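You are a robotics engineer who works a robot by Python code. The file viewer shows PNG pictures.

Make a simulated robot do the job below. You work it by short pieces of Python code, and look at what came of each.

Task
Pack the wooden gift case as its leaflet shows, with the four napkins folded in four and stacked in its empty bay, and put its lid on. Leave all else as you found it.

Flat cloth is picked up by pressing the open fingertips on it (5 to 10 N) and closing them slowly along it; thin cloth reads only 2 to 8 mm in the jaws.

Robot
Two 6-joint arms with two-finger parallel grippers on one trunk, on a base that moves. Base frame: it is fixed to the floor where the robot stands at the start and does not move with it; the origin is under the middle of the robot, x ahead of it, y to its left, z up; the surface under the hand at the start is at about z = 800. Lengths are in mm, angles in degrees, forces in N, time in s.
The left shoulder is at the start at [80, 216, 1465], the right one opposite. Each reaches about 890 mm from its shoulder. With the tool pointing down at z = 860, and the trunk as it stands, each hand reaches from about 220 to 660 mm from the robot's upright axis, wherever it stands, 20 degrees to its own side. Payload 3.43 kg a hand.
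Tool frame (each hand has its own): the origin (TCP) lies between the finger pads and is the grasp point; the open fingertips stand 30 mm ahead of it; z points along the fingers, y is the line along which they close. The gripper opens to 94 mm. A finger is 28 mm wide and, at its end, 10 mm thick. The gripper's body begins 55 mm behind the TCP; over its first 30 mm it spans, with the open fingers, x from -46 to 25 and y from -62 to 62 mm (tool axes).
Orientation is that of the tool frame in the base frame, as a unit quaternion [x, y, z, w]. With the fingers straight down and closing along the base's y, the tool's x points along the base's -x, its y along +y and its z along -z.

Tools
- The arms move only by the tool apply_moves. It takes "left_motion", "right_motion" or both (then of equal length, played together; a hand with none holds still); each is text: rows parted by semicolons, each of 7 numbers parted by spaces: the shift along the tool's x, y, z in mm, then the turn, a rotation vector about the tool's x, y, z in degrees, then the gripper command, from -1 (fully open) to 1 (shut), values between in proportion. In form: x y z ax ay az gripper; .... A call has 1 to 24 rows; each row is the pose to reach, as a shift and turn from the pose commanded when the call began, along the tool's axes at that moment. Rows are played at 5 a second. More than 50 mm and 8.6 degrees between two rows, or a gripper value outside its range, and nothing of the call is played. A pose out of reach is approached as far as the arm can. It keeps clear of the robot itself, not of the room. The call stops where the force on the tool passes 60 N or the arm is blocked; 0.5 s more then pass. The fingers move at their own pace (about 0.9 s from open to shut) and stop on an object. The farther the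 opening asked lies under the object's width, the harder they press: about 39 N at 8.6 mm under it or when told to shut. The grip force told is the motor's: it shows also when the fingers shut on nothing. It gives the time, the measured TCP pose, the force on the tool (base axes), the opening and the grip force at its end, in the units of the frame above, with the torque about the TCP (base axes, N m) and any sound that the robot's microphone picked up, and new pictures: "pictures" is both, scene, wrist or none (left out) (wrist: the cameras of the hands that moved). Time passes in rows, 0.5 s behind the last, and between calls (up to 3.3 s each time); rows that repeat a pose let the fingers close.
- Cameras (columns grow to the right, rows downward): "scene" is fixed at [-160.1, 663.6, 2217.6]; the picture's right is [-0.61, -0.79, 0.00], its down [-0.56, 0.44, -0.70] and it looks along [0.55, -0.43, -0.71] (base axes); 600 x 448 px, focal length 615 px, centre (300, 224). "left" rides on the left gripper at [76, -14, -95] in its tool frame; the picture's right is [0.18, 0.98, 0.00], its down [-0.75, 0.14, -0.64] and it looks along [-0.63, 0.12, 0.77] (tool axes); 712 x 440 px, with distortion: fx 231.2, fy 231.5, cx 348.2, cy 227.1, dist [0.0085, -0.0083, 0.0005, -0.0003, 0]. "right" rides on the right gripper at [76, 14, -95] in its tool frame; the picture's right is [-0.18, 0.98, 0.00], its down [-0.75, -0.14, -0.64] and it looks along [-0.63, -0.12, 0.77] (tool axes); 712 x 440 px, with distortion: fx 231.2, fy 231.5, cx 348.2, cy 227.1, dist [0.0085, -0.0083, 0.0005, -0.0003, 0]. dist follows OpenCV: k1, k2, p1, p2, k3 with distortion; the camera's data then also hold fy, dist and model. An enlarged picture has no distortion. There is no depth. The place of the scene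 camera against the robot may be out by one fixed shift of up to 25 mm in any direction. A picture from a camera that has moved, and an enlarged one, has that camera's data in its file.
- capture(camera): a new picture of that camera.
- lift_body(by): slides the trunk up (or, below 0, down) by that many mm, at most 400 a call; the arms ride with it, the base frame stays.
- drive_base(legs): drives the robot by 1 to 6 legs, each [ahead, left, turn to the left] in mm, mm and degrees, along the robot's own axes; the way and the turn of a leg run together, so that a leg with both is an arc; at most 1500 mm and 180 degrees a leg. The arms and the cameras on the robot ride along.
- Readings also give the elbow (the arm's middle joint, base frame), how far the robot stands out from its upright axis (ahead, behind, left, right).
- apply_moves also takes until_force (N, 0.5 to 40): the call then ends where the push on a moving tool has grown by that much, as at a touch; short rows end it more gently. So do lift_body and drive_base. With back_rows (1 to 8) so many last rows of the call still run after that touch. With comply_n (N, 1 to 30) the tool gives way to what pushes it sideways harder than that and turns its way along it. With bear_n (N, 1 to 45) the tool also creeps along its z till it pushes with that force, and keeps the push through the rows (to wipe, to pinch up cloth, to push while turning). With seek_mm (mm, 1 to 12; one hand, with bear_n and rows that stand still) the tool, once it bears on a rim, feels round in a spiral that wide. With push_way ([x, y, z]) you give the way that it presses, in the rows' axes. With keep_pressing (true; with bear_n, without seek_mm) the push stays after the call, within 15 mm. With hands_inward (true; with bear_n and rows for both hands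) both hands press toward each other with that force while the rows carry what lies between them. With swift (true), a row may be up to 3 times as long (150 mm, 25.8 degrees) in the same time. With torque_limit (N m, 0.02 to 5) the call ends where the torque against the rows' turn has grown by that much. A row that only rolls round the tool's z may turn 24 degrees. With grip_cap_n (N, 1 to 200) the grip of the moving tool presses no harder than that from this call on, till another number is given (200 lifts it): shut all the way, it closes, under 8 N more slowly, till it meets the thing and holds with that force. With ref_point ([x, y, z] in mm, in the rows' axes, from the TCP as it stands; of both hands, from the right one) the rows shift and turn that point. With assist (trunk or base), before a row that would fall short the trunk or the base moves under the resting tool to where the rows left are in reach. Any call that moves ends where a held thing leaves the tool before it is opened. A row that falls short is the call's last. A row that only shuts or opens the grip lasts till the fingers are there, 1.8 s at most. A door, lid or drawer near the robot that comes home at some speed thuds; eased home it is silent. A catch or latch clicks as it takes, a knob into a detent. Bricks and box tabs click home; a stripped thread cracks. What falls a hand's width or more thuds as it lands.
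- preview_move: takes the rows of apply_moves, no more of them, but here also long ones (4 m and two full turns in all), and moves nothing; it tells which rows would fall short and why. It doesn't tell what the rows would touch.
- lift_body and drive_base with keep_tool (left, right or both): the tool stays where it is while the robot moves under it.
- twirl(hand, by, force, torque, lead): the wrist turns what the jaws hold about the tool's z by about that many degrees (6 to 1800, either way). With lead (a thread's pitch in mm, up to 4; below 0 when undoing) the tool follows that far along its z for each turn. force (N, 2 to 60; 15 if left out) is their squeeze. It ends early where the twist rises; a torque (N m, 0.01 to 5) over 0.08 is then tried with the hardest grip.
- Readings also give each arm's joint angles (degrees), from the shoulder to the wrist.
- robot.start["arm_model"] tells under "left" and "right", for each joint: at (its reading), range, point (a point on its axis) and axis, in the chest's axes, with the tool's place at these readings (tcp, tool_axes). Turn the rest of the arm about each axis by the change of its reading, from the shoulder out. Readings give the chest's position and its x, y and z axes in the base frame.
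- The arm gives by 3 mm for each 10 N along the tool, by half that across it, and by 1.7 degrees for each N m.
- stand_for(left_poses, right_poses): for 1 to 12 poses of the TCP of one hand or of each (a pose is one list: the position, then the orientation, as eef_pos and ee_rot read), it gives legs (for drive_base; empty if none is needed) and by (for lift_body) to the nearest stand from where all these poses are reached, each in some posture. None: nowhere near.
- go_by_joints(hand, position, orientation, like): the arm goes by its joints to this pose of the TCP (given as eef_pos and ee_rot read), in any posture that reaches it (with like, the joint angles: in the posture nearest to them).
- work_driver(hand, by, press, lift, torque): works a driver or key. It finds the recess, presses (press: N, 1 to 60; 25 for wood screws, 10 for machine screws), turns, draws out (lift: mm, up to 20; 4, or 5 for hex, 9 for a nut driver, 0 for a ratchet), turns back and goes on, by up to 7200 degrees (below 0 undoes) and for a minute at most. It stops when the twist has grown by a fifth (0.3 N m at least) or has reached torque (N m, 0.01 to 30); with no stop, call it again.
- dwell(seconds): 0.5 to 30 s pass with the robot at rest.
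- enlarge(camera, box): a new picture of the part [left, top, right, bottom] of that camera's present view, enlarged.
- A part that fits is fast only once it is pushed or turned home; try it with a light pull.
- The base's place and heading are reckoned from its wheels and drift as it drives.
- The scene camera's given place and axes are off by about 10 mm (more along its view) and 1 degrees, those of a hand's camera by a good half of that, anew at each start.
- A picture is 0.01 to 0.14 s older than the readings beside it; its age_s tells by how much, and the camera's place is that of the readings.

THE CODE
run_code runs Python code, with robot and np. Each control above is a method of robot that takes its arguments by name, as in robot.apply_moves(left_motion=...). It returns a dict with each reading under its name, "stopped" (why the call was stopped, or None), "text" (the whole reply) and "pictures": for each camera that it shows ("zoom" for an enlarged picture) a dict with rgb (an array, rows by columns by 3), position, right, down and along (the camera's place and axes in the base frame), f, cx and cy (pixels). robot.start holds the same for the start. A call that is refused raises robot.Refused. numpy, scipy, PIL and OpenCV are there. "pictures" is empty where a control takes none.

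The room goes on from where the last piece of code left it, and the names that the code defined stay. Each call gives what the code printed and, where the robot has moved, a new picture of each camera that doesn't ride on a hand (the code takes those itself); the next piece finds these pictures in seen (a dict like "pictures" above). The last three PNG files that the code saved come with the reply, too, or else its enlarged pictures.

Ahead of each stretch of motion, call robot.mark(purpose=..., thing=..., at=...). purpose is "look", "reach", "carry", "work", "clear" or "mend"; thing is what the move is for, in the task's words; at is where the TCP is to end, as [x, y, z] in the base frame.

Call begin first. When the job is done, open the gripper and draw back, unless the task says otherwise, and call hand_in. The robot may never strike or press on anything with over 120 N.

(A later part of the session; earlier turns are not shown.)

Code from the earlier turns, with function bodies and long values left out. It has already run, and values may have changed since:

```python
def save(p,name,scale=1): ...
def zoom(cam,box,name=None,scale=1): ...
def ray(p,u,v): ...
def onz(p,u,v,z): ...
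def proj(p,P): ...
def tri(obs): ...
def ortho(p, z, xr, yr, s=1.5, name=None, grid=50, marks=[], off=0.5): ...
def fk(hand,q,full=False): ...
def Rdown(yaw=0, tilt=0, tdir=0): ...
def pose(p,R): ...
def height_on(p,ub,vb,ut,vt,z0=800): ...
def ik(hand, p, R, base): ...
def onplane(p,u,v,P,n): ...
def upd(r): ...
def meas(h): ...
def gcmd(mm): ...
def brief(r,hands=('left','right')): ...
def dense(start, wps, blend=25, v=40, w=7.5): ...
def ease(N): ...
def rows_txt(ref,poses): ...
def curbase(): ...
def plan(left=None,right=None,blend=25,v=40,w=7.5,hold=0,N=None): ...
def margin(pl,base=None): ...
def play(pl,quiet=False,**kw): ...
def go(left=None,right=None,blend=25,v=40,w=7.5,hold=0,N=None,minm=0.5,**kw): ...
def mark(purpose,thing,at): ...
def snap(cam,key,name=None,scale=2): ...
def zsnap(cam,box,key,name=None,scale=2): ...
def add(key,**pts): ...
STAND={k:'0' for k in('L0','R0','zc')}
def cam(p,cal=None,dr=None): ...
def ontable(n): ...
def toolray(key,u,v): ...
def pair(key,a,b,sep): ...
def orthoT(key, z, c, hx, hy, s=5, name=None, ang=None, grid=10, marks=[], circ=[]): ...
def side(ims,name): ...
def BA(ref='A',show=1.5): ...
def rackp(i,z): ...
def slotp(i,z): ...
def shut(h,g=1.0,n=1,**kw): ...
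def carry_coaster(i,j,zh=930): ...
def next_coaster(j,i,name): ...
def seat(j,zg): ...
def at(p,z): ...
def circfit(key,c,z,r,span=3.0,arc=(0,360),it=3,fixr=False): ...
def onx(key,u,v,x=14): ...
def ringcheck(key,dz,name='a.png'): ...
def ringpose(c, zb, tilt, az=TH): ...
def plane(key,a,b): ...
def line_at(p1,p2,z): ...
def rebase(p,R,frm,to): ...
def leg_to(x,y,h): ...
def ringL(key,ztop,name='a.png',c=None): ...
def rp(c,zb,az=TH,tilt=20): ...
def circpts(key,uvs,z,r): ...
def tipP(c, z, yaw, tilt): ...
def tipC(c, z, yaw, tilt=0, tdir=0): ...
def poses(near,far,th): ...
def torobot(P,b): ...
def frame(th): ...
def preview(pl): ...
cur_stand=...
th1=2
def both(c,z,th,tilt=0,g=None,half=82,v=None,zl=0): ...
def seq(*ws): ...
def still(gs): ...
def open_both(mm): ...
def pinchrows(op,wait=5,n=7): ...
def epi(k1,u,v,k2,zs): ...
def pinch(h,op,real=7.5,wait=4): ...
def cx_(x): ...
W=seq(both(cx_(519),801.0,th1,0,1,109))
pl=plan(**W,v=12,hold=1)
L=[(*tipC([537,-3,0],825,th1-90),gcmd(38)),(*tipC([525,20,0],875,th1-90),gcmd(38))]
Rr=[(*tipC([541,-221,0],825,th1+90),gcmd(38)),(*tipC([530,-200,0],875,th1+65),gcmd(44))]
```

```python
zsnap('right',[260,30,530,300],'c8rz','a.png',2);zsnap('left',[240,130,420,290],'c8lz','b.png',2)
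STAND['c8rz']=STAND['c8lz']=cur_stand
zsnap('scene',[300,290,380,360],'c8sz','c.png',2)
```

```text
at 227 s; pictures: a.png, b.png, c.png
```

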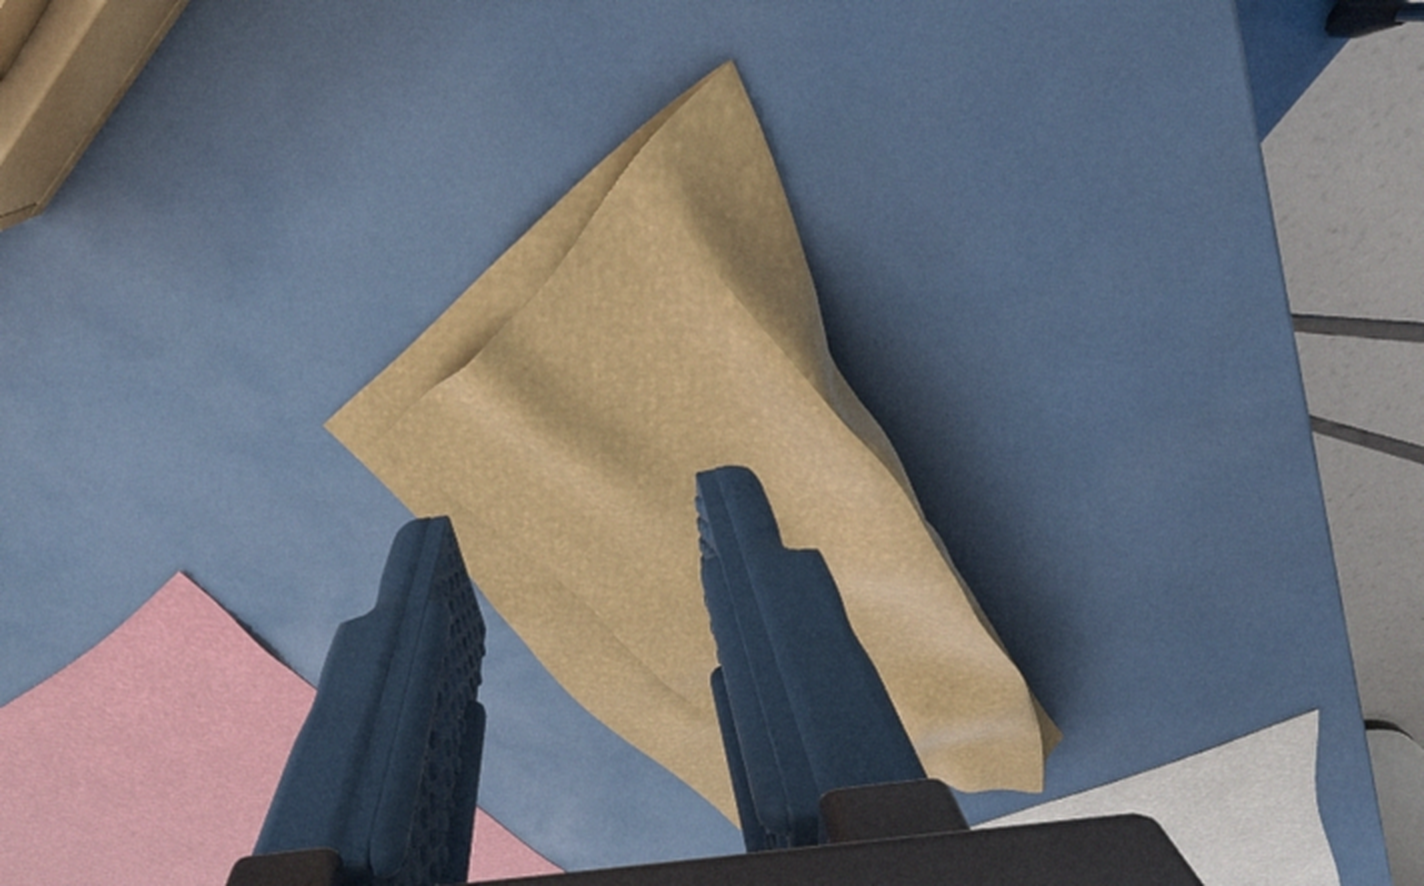

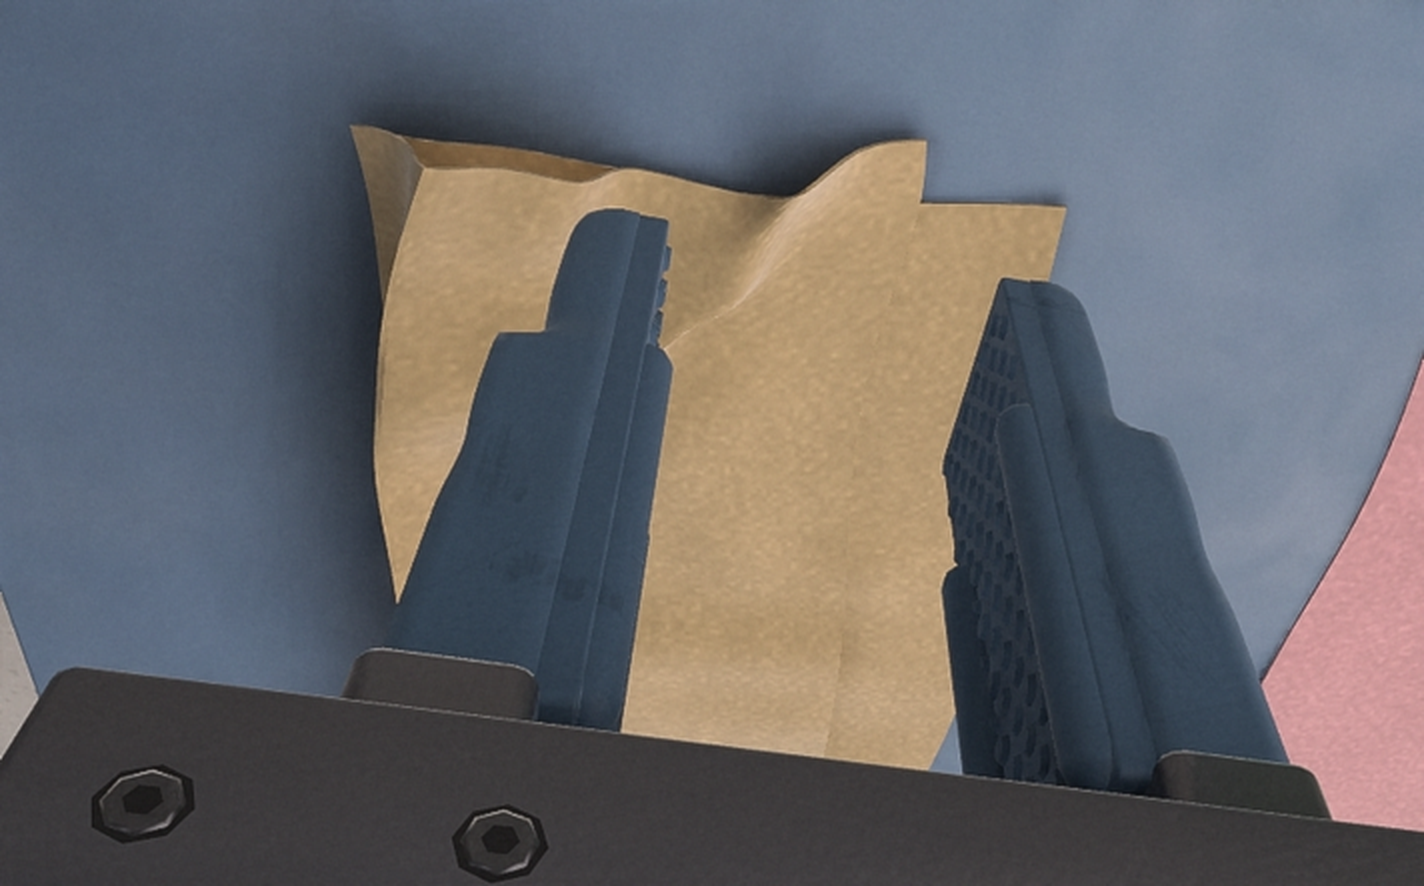

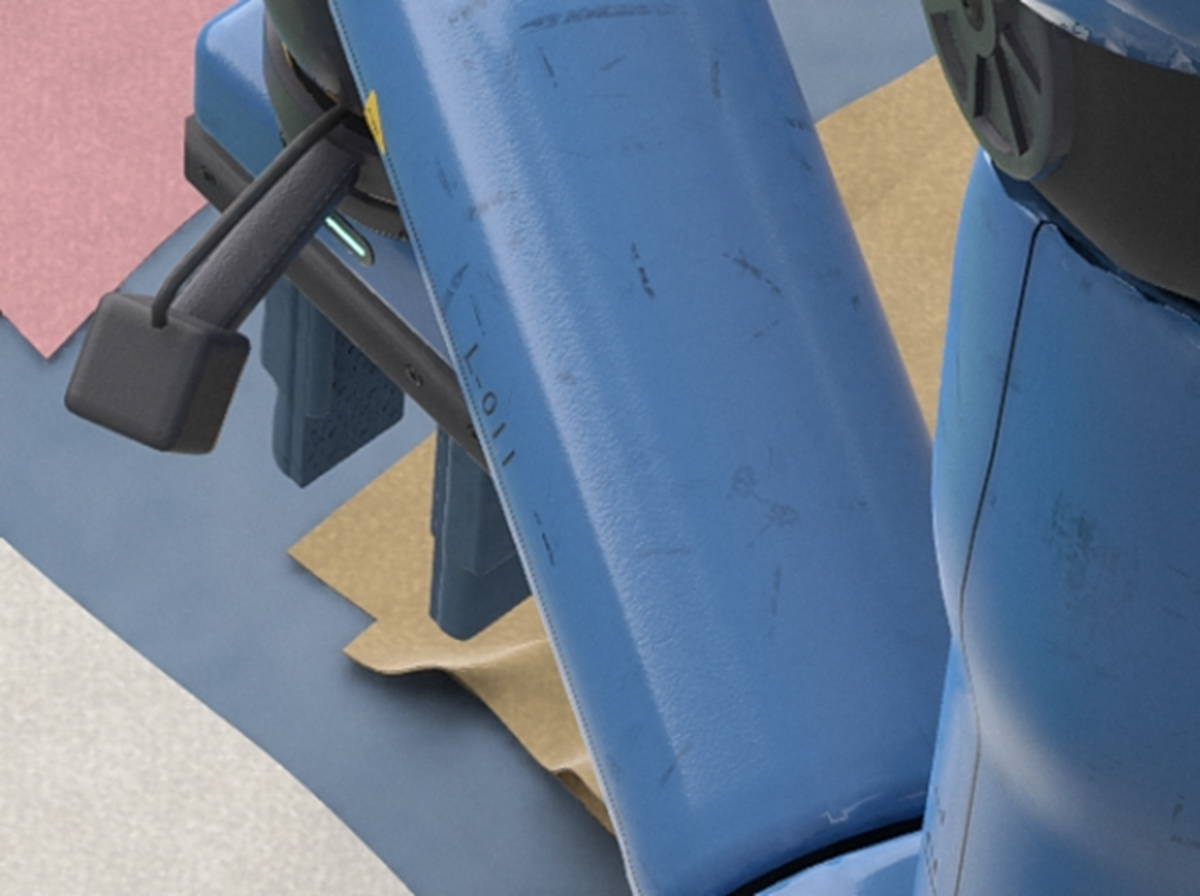

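```python
cS=np.array([518,-112,0.]);thS=4.2
L=[(*tipC([520,50,0],872,th1-90,25,-88),gcmd(38))]
Rr=[(*tipC(cS+[2,-25,0],850,thS+15),gcmd(52)),(*tipC(cS,825,thS),gcmd(52)),(*tipC(cS,803.5,thS),gcmd(52),12)]
pl=plan(left=L,right=Rr,blend=12,v=35);print(len(pl['left']),margin(pl))
if preview(pl):
    mark('reach','tan napkin',Rr[-1][0])
    play(pl)
    for c,k in(('left','c9l'),('right','c9r')):
        snap(c,k,k+'.png');STAND[k]=cur_stand
    side([orthoT('c9l',802,cS,100,170,2.2,None,thS,20),orthoT('c9r',802,cS,100,170,2.2,None,thS,20)],'o.png')
```

```text
12 {'left': 10.4, 'right': 10.5}
preview: every row is in reach
t=229.5 stopped=None base=[174.5, -95.7, 2.9] chest=[ 175.5  -97.4 1425.6]
 left: p=[519.7  61.8 899. ] yaw=-87.9 z=[0.019, -0.417, -0.909] F=[-1.2  2.8  6. ] M=[-0.52, -0.56, 0.06] open=37.5 grip=0.1 q=[   2.5  -13.1    0.   113.6   25.1 -100.7  -88.7]
 right: p=[ 518.1 -112.3  833. ] yaw=4.6 z=[0.002, -0.006, -1.0] F=[0.1 0.3 0.3] M=[-0.11, 0.18, -0.06] open=51.3 grip=0.1 q=[-35.3  -5.6   0.   98.1  -0.4 -92.6  33.6]
 | left joints allow a turn about the tool's z of: [80.0, -260.0] | right joints allow a turn about the tool's z of: [130.0, -200.0]
at 230 s; pictures: scene, c9l.png, c9r.png, o.png
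```

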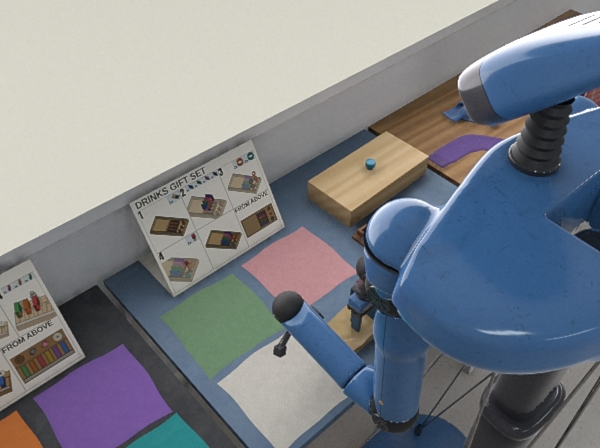

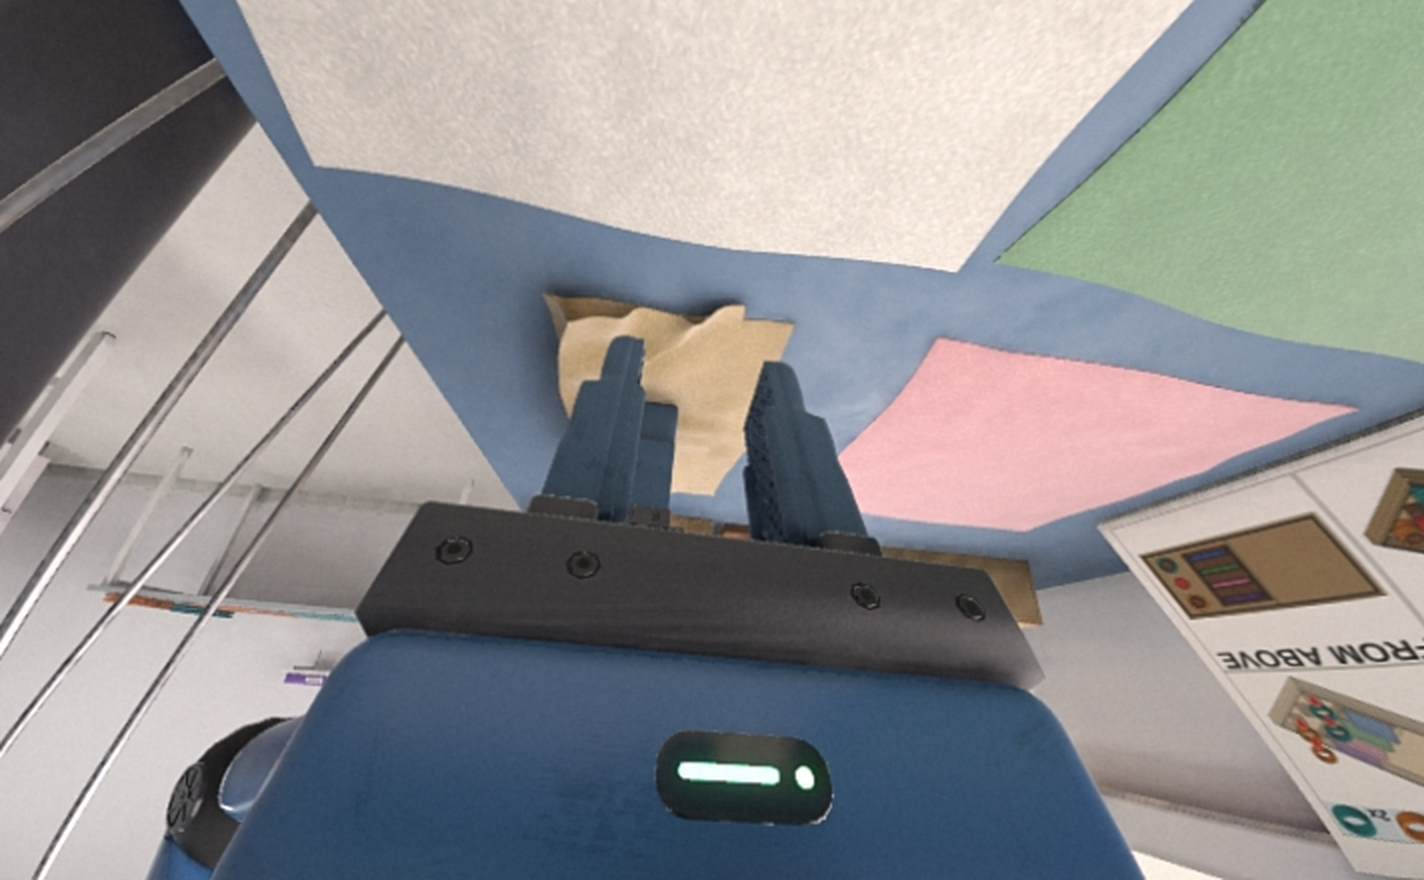

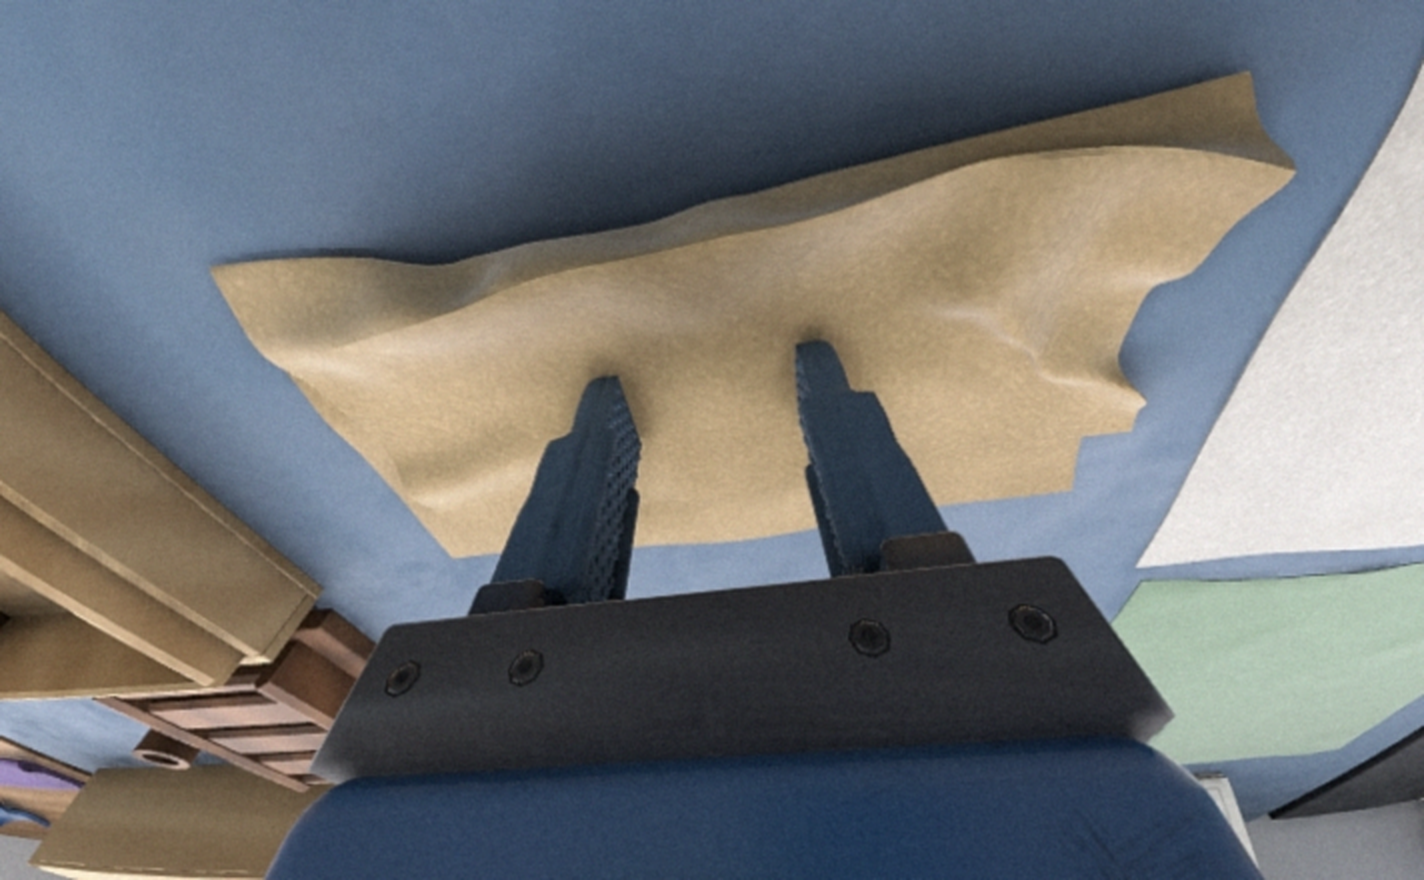

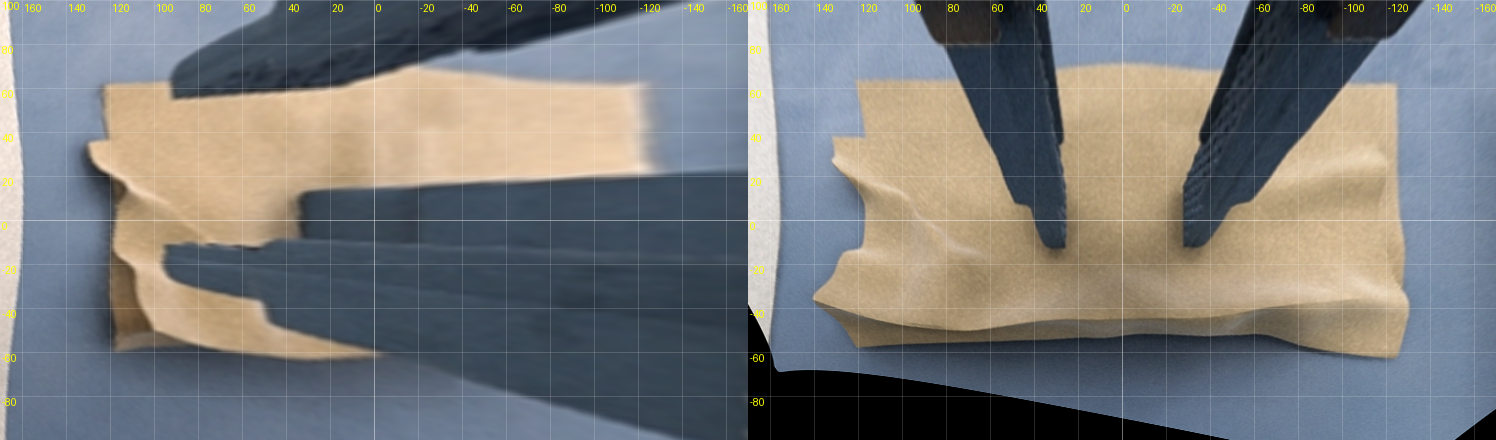

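```python
mark('work','tan napkin',at(cS,831))
r=pinch('right',52,8.5,3)
for c,k in(('left','d1l'),('right','d1r')):
    snap(c,k,k+'.png' if c=='right' else None);STAND[k]=cur_stand
zsnap('left',[250,130,420,280],'d1lz','b.png',2)
side([orthoT('d1l',802,cS,100,170,2.2,None,thS,20),orthoT('d1r',802,cS,100,170,2.2,None,thS,20)],'o.png')
```

```text
t=234.1 stopped=None base=[174.5, -95.7, 2.9] chest=[ 174.8  -97.4 1425.6]
 right: p=[ 518.3 -112.4  831.5] yaw=4.4 z=[0.0, -0.006, -1.0] F=[-0.3 -0.1  8.1] M=[0.01, -0.12, -0.26] open=8.1 grip=29.2 q=[-35.2  -5.5   0.   97.7  -0.3 -92.4  33.7]
 | right joints allow a turn about the tool's z of: [130.0, -200.0]
at 234 s; pictures: scene, d1r.png, b.png, o.png
```

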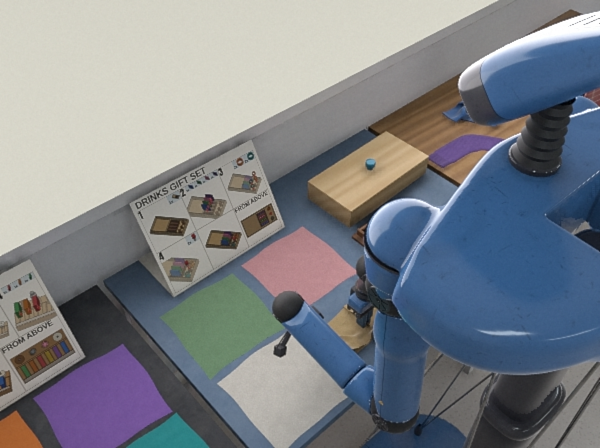

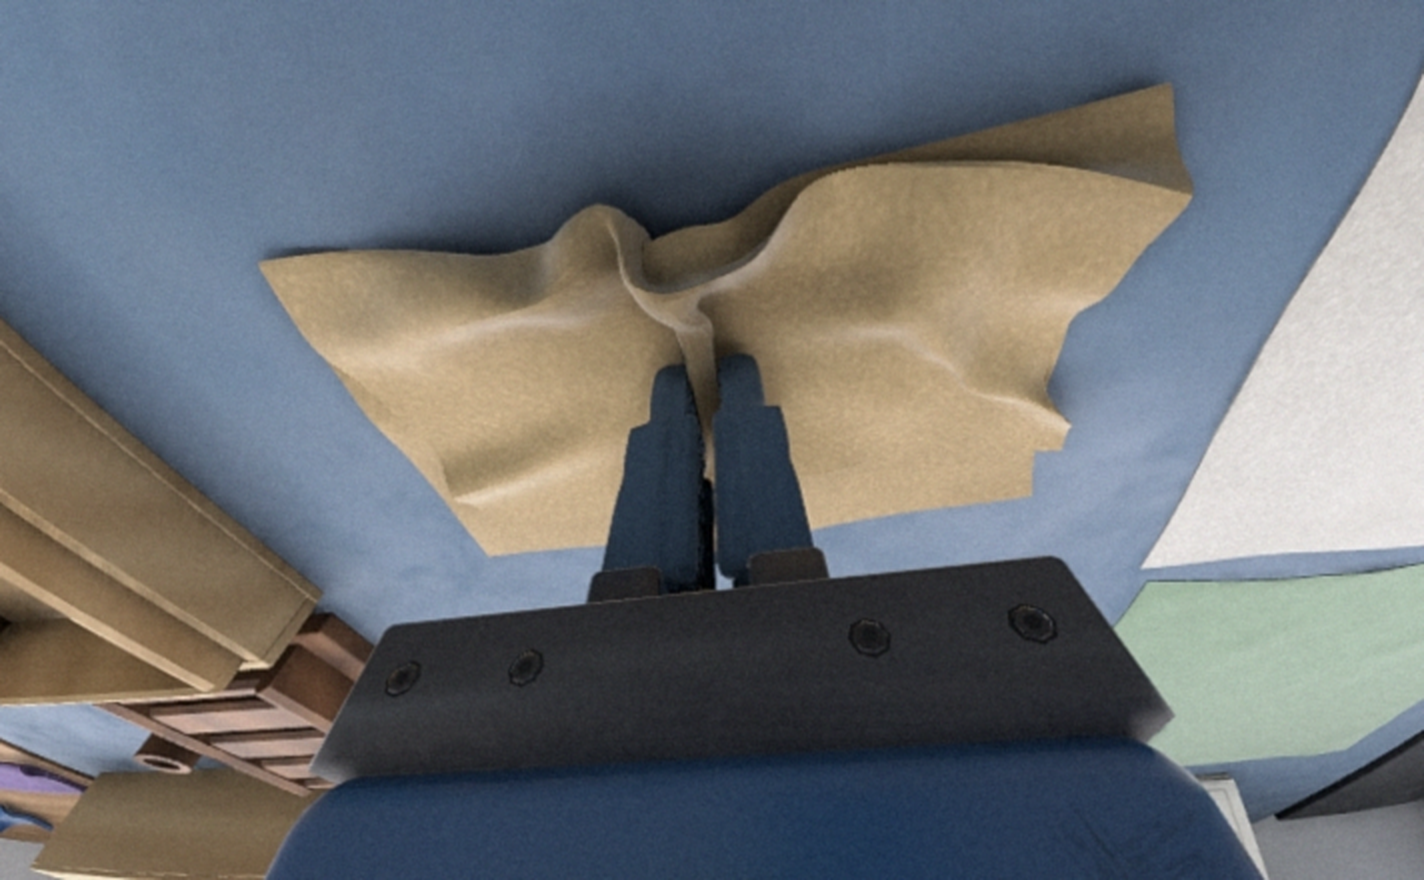

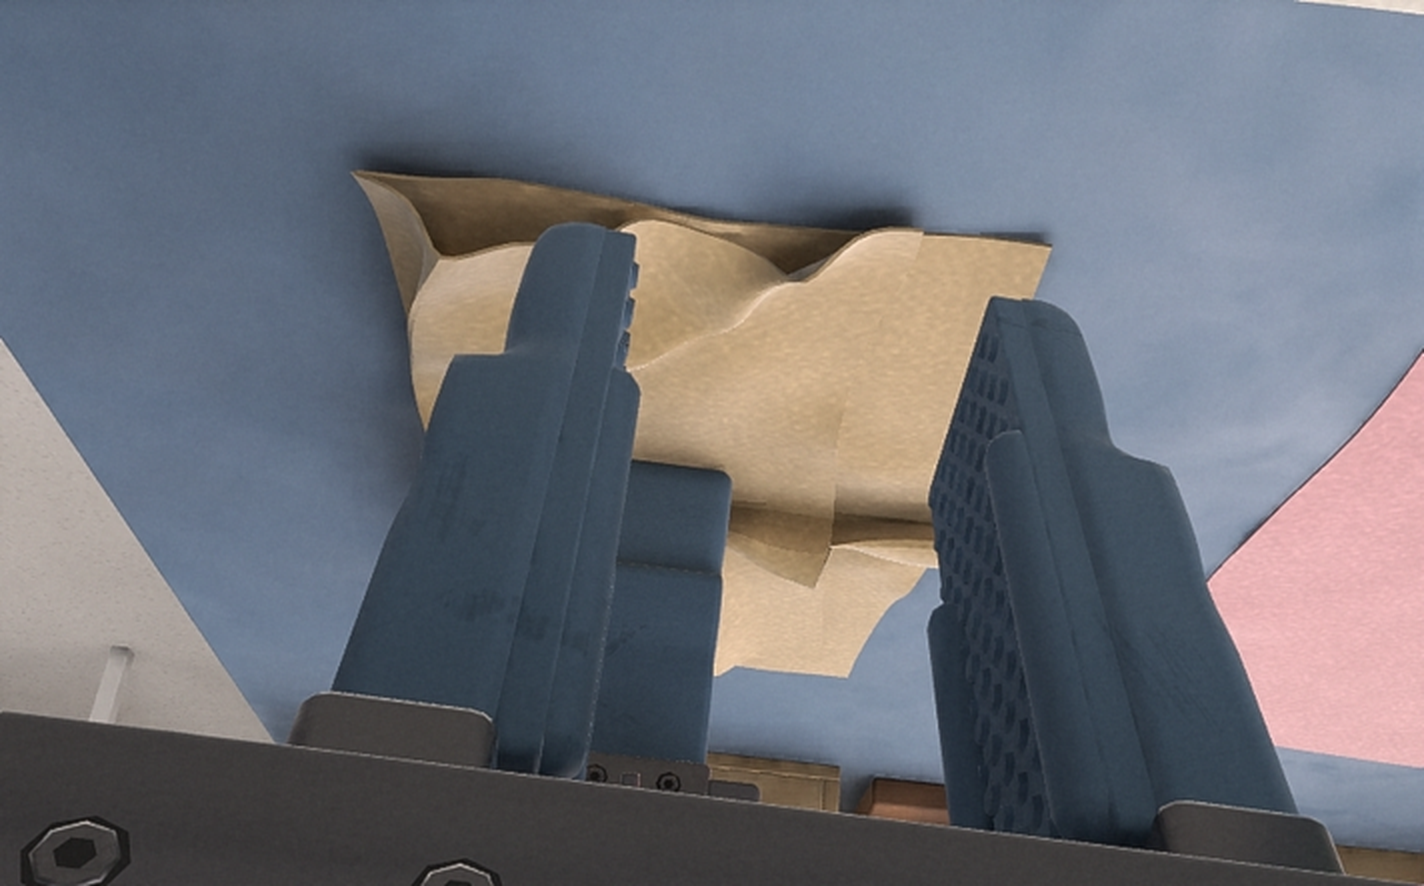

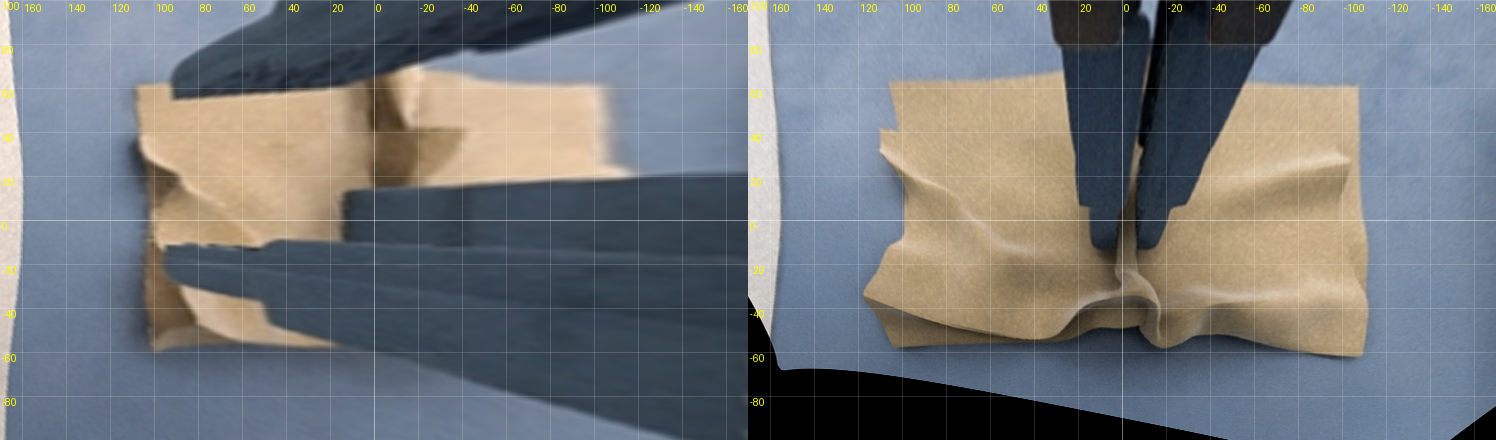

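```python
zsnap('right',[300,120,410,290],'d1rz','a.png',2)
zsnap('left',[310,195,380,255],'d1lz2','b.png',2)
zsnap('scene',[325,290,385,355],'d1sz','c.png',2)
```

```text
at 234 s; pictures: a.png, b.png, c.png
```

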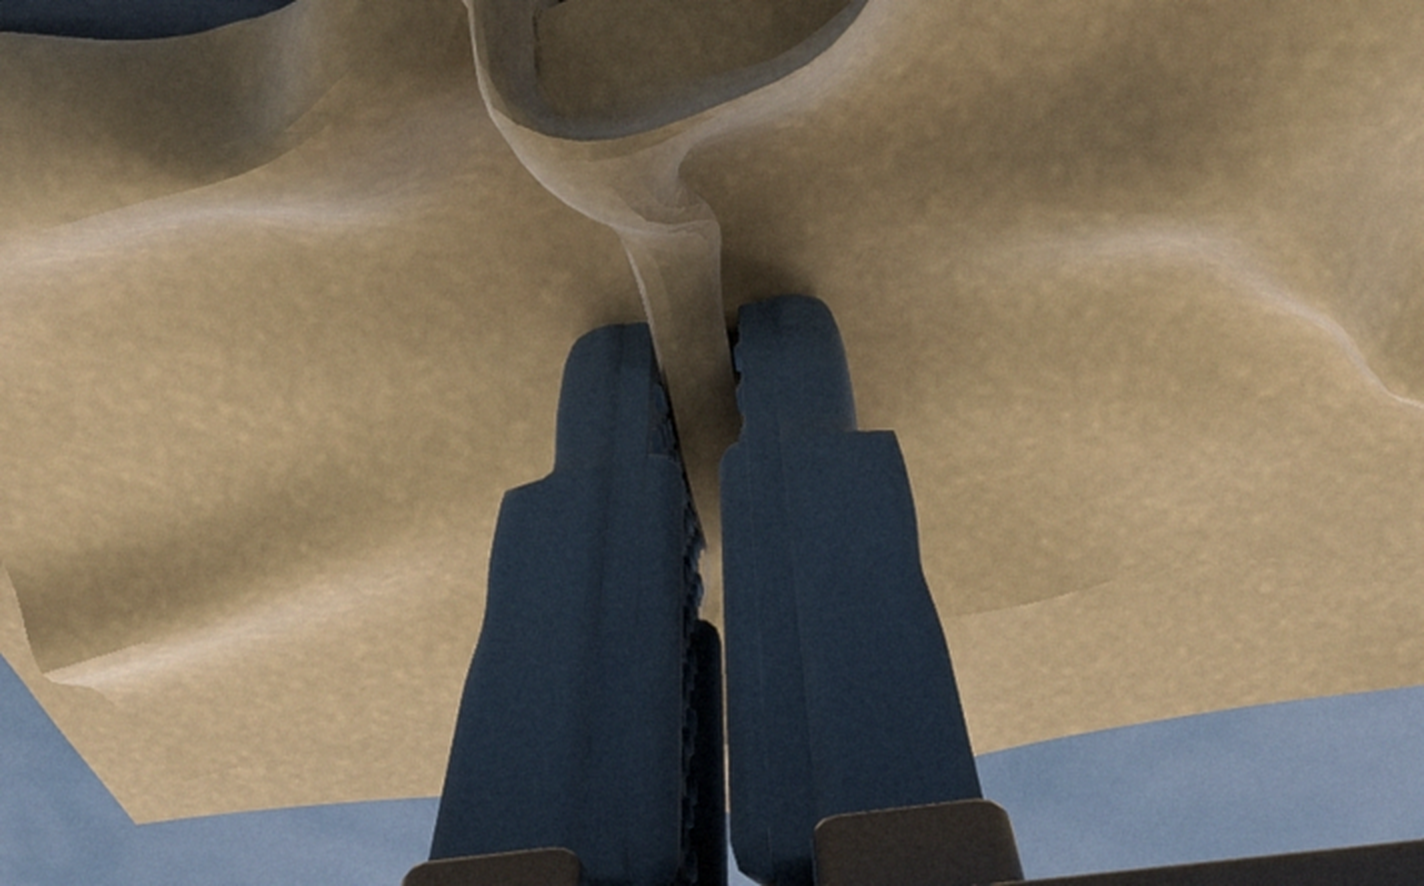

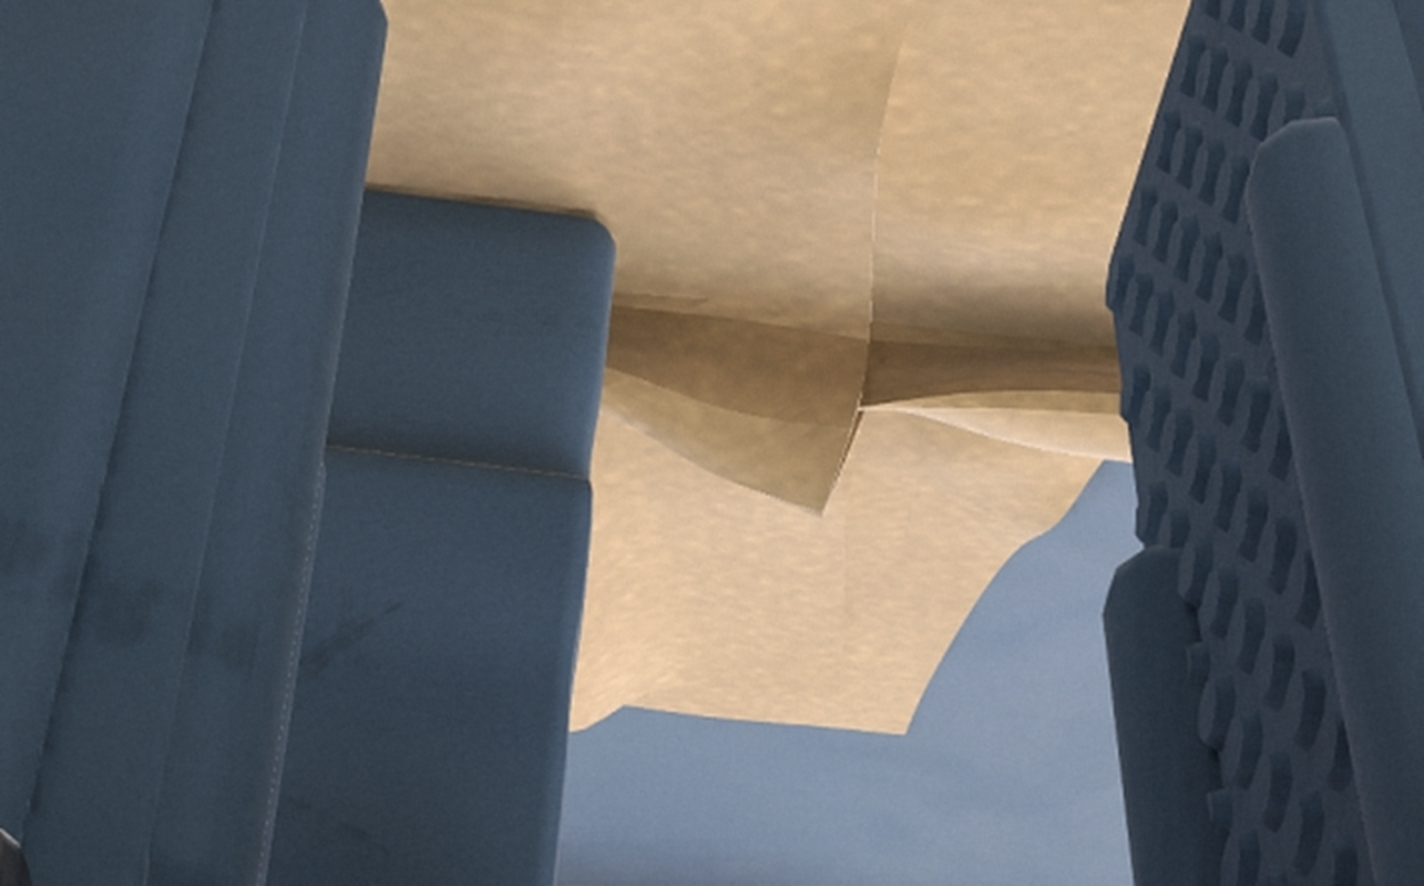

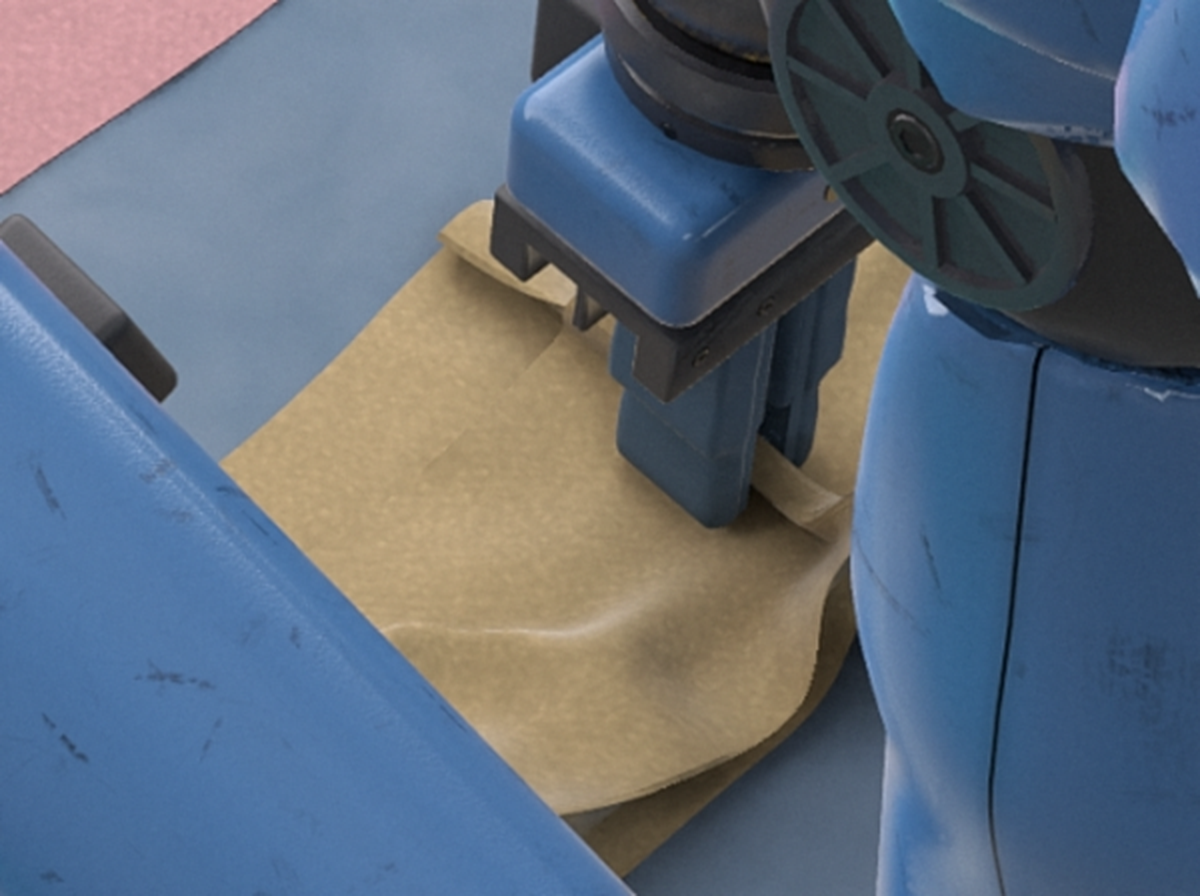

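```python
mark('carry','tan napkin',at(cS,853))
go(right=[(*tipC(cS,823,thS),1.0)],v=10)
for c,k in(('left','d2l'),('right','d2r')):
    snap(c,k,k+'.png' if c=='right' else None);STAND[k]=cur_stand
zsnap('left',[270,150,400,270],'d2lz','b.png',2)
side([orthoT('d2l',802,cS,100,170,2.2,None,thS,20),orthoT('d2r',802,cS,100,170,2.2,None,thS,20)],'o.png')
```

```text
t=235.3 stopped=None base=[174.5, -95.7, 2.9] chest=[ 175.6  -97.4 1425.6]
 right: p=[ 517.7 -112.3  849.4] yaw=4.4 z=[-0.002, 0.002, -1.0] F=[0.1 0.6 0.4] M=[-0.09, 0.08, -0.46] open=2.8 grip=8.5 q=[-35.1  -5.8   0.  101.3   0.1 -95.5  33.6]
 | right joints allow a turn about the tool's z of: [130.0, -200.0]
at 235 s; pictures: scene, d2r.png, b.png, o.png
```

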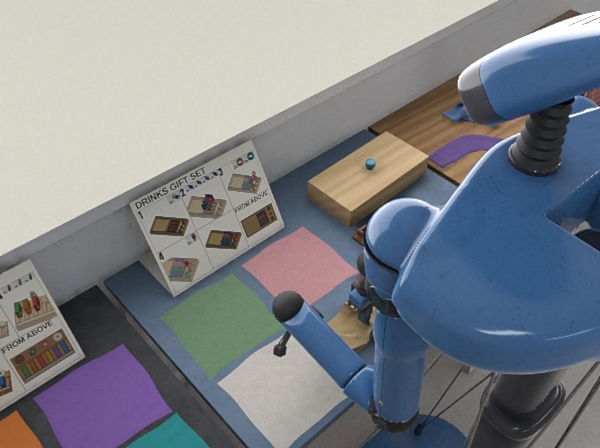

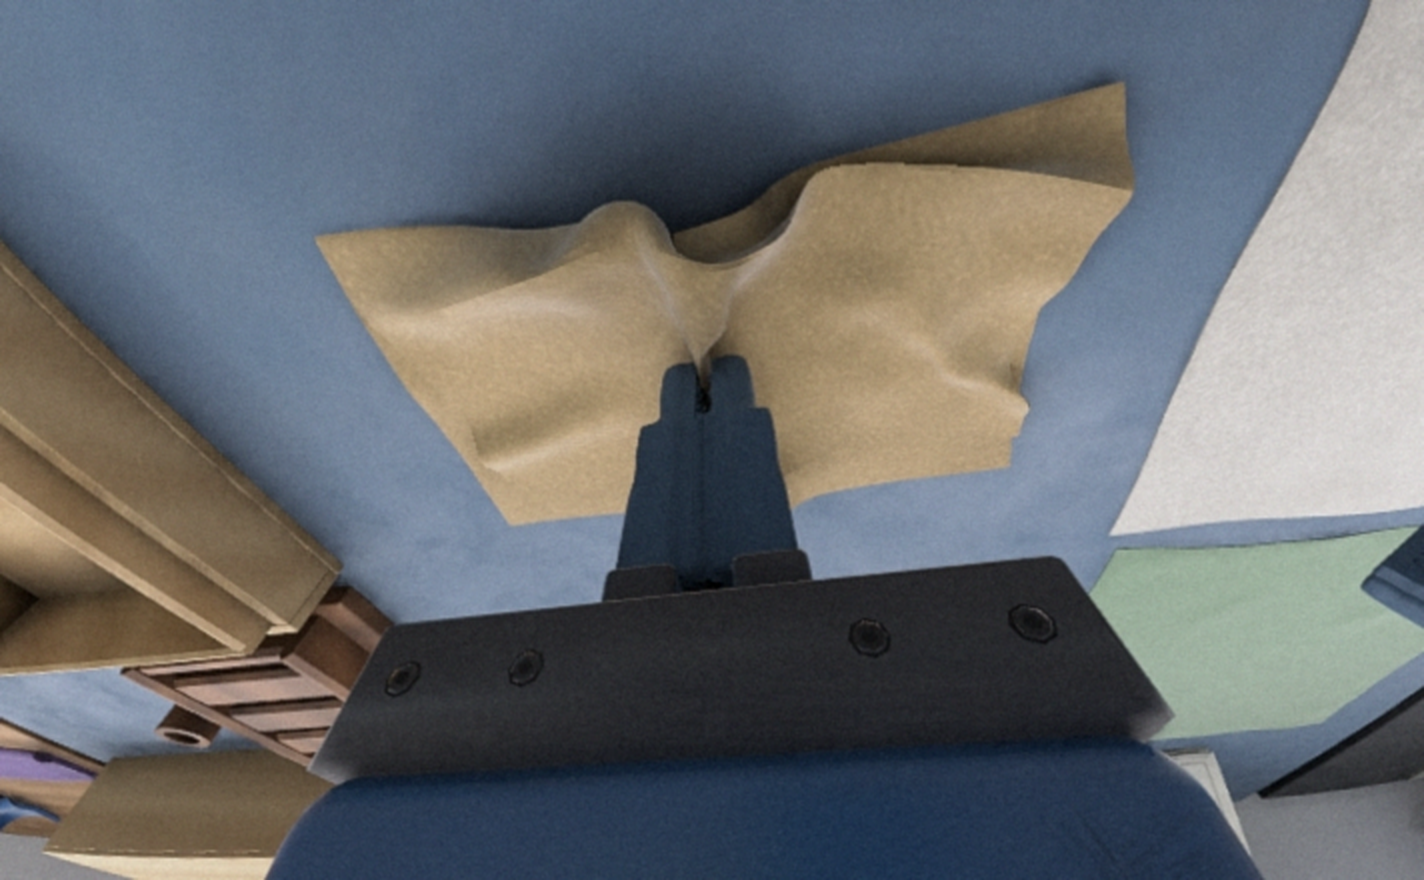

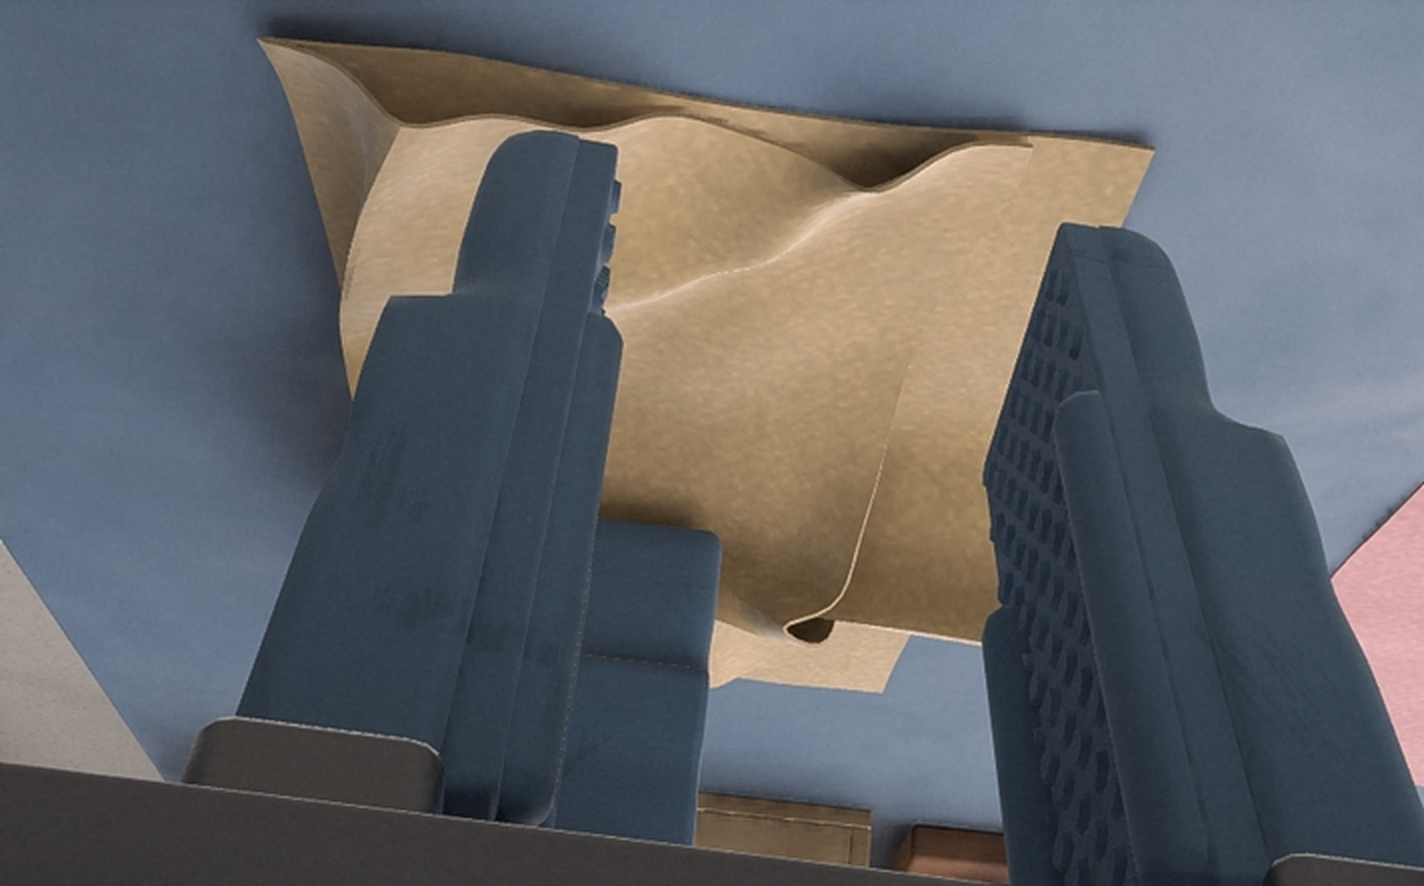

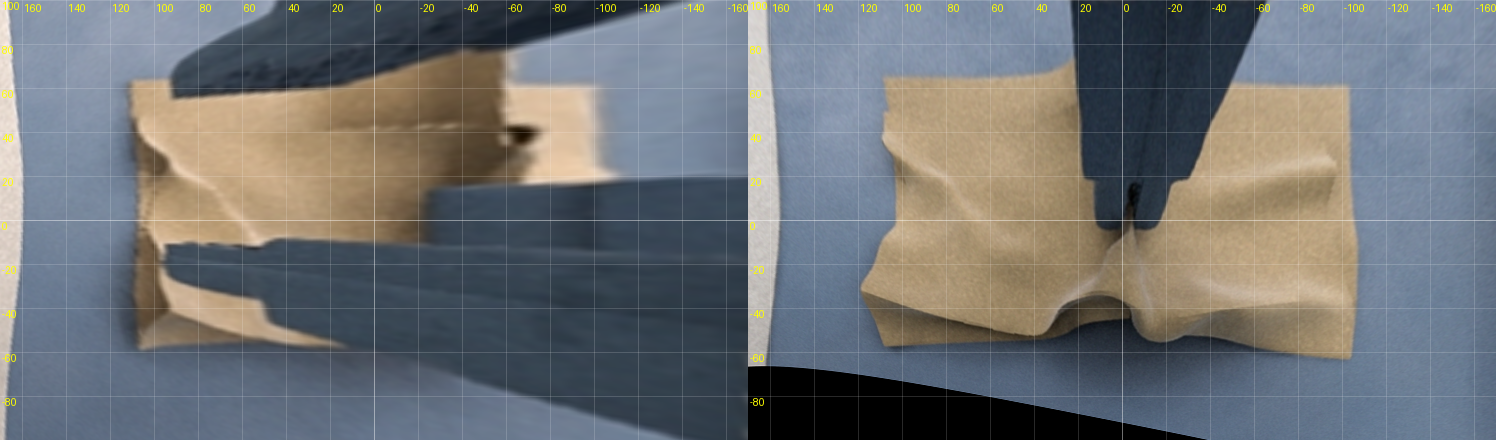

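```python
go(right=[(*tipC(cS,868,thS),1.0)],v=15)
for c,k in(('left','d3l'),('right','d3r')):
    snap(c,k,k+'.png' if c=='right' else None);STAND[k]=cur_stand
zsnap('left',[260,150,410,290],'d3lz','b.png',2)
zsnap('scene',[315,280,395,360],'d3sz','c.png',2)
```

```text
t=236.8 stopped=None base=[174.5, -95.7, 2.9] chest=[ 175.5  -97.3 1425.6]
 right: p=[ 518.  -112.3  898.2] yaw=4.4 z=[-0.002, 0.002, -1.0] F=[ 0.2  0.4 -0.6] M=[0.04, 0.04, -0.35] open=2.8 grip=8.2 q=[ -35.    -5.4    0.   109.6    0.1 -104.2   33.6]
 | right joints allow a turn about the tool's z of: [130.0, -200.0]
at 237 s; pictures: scene, d3r.png, b.png, c.png
```

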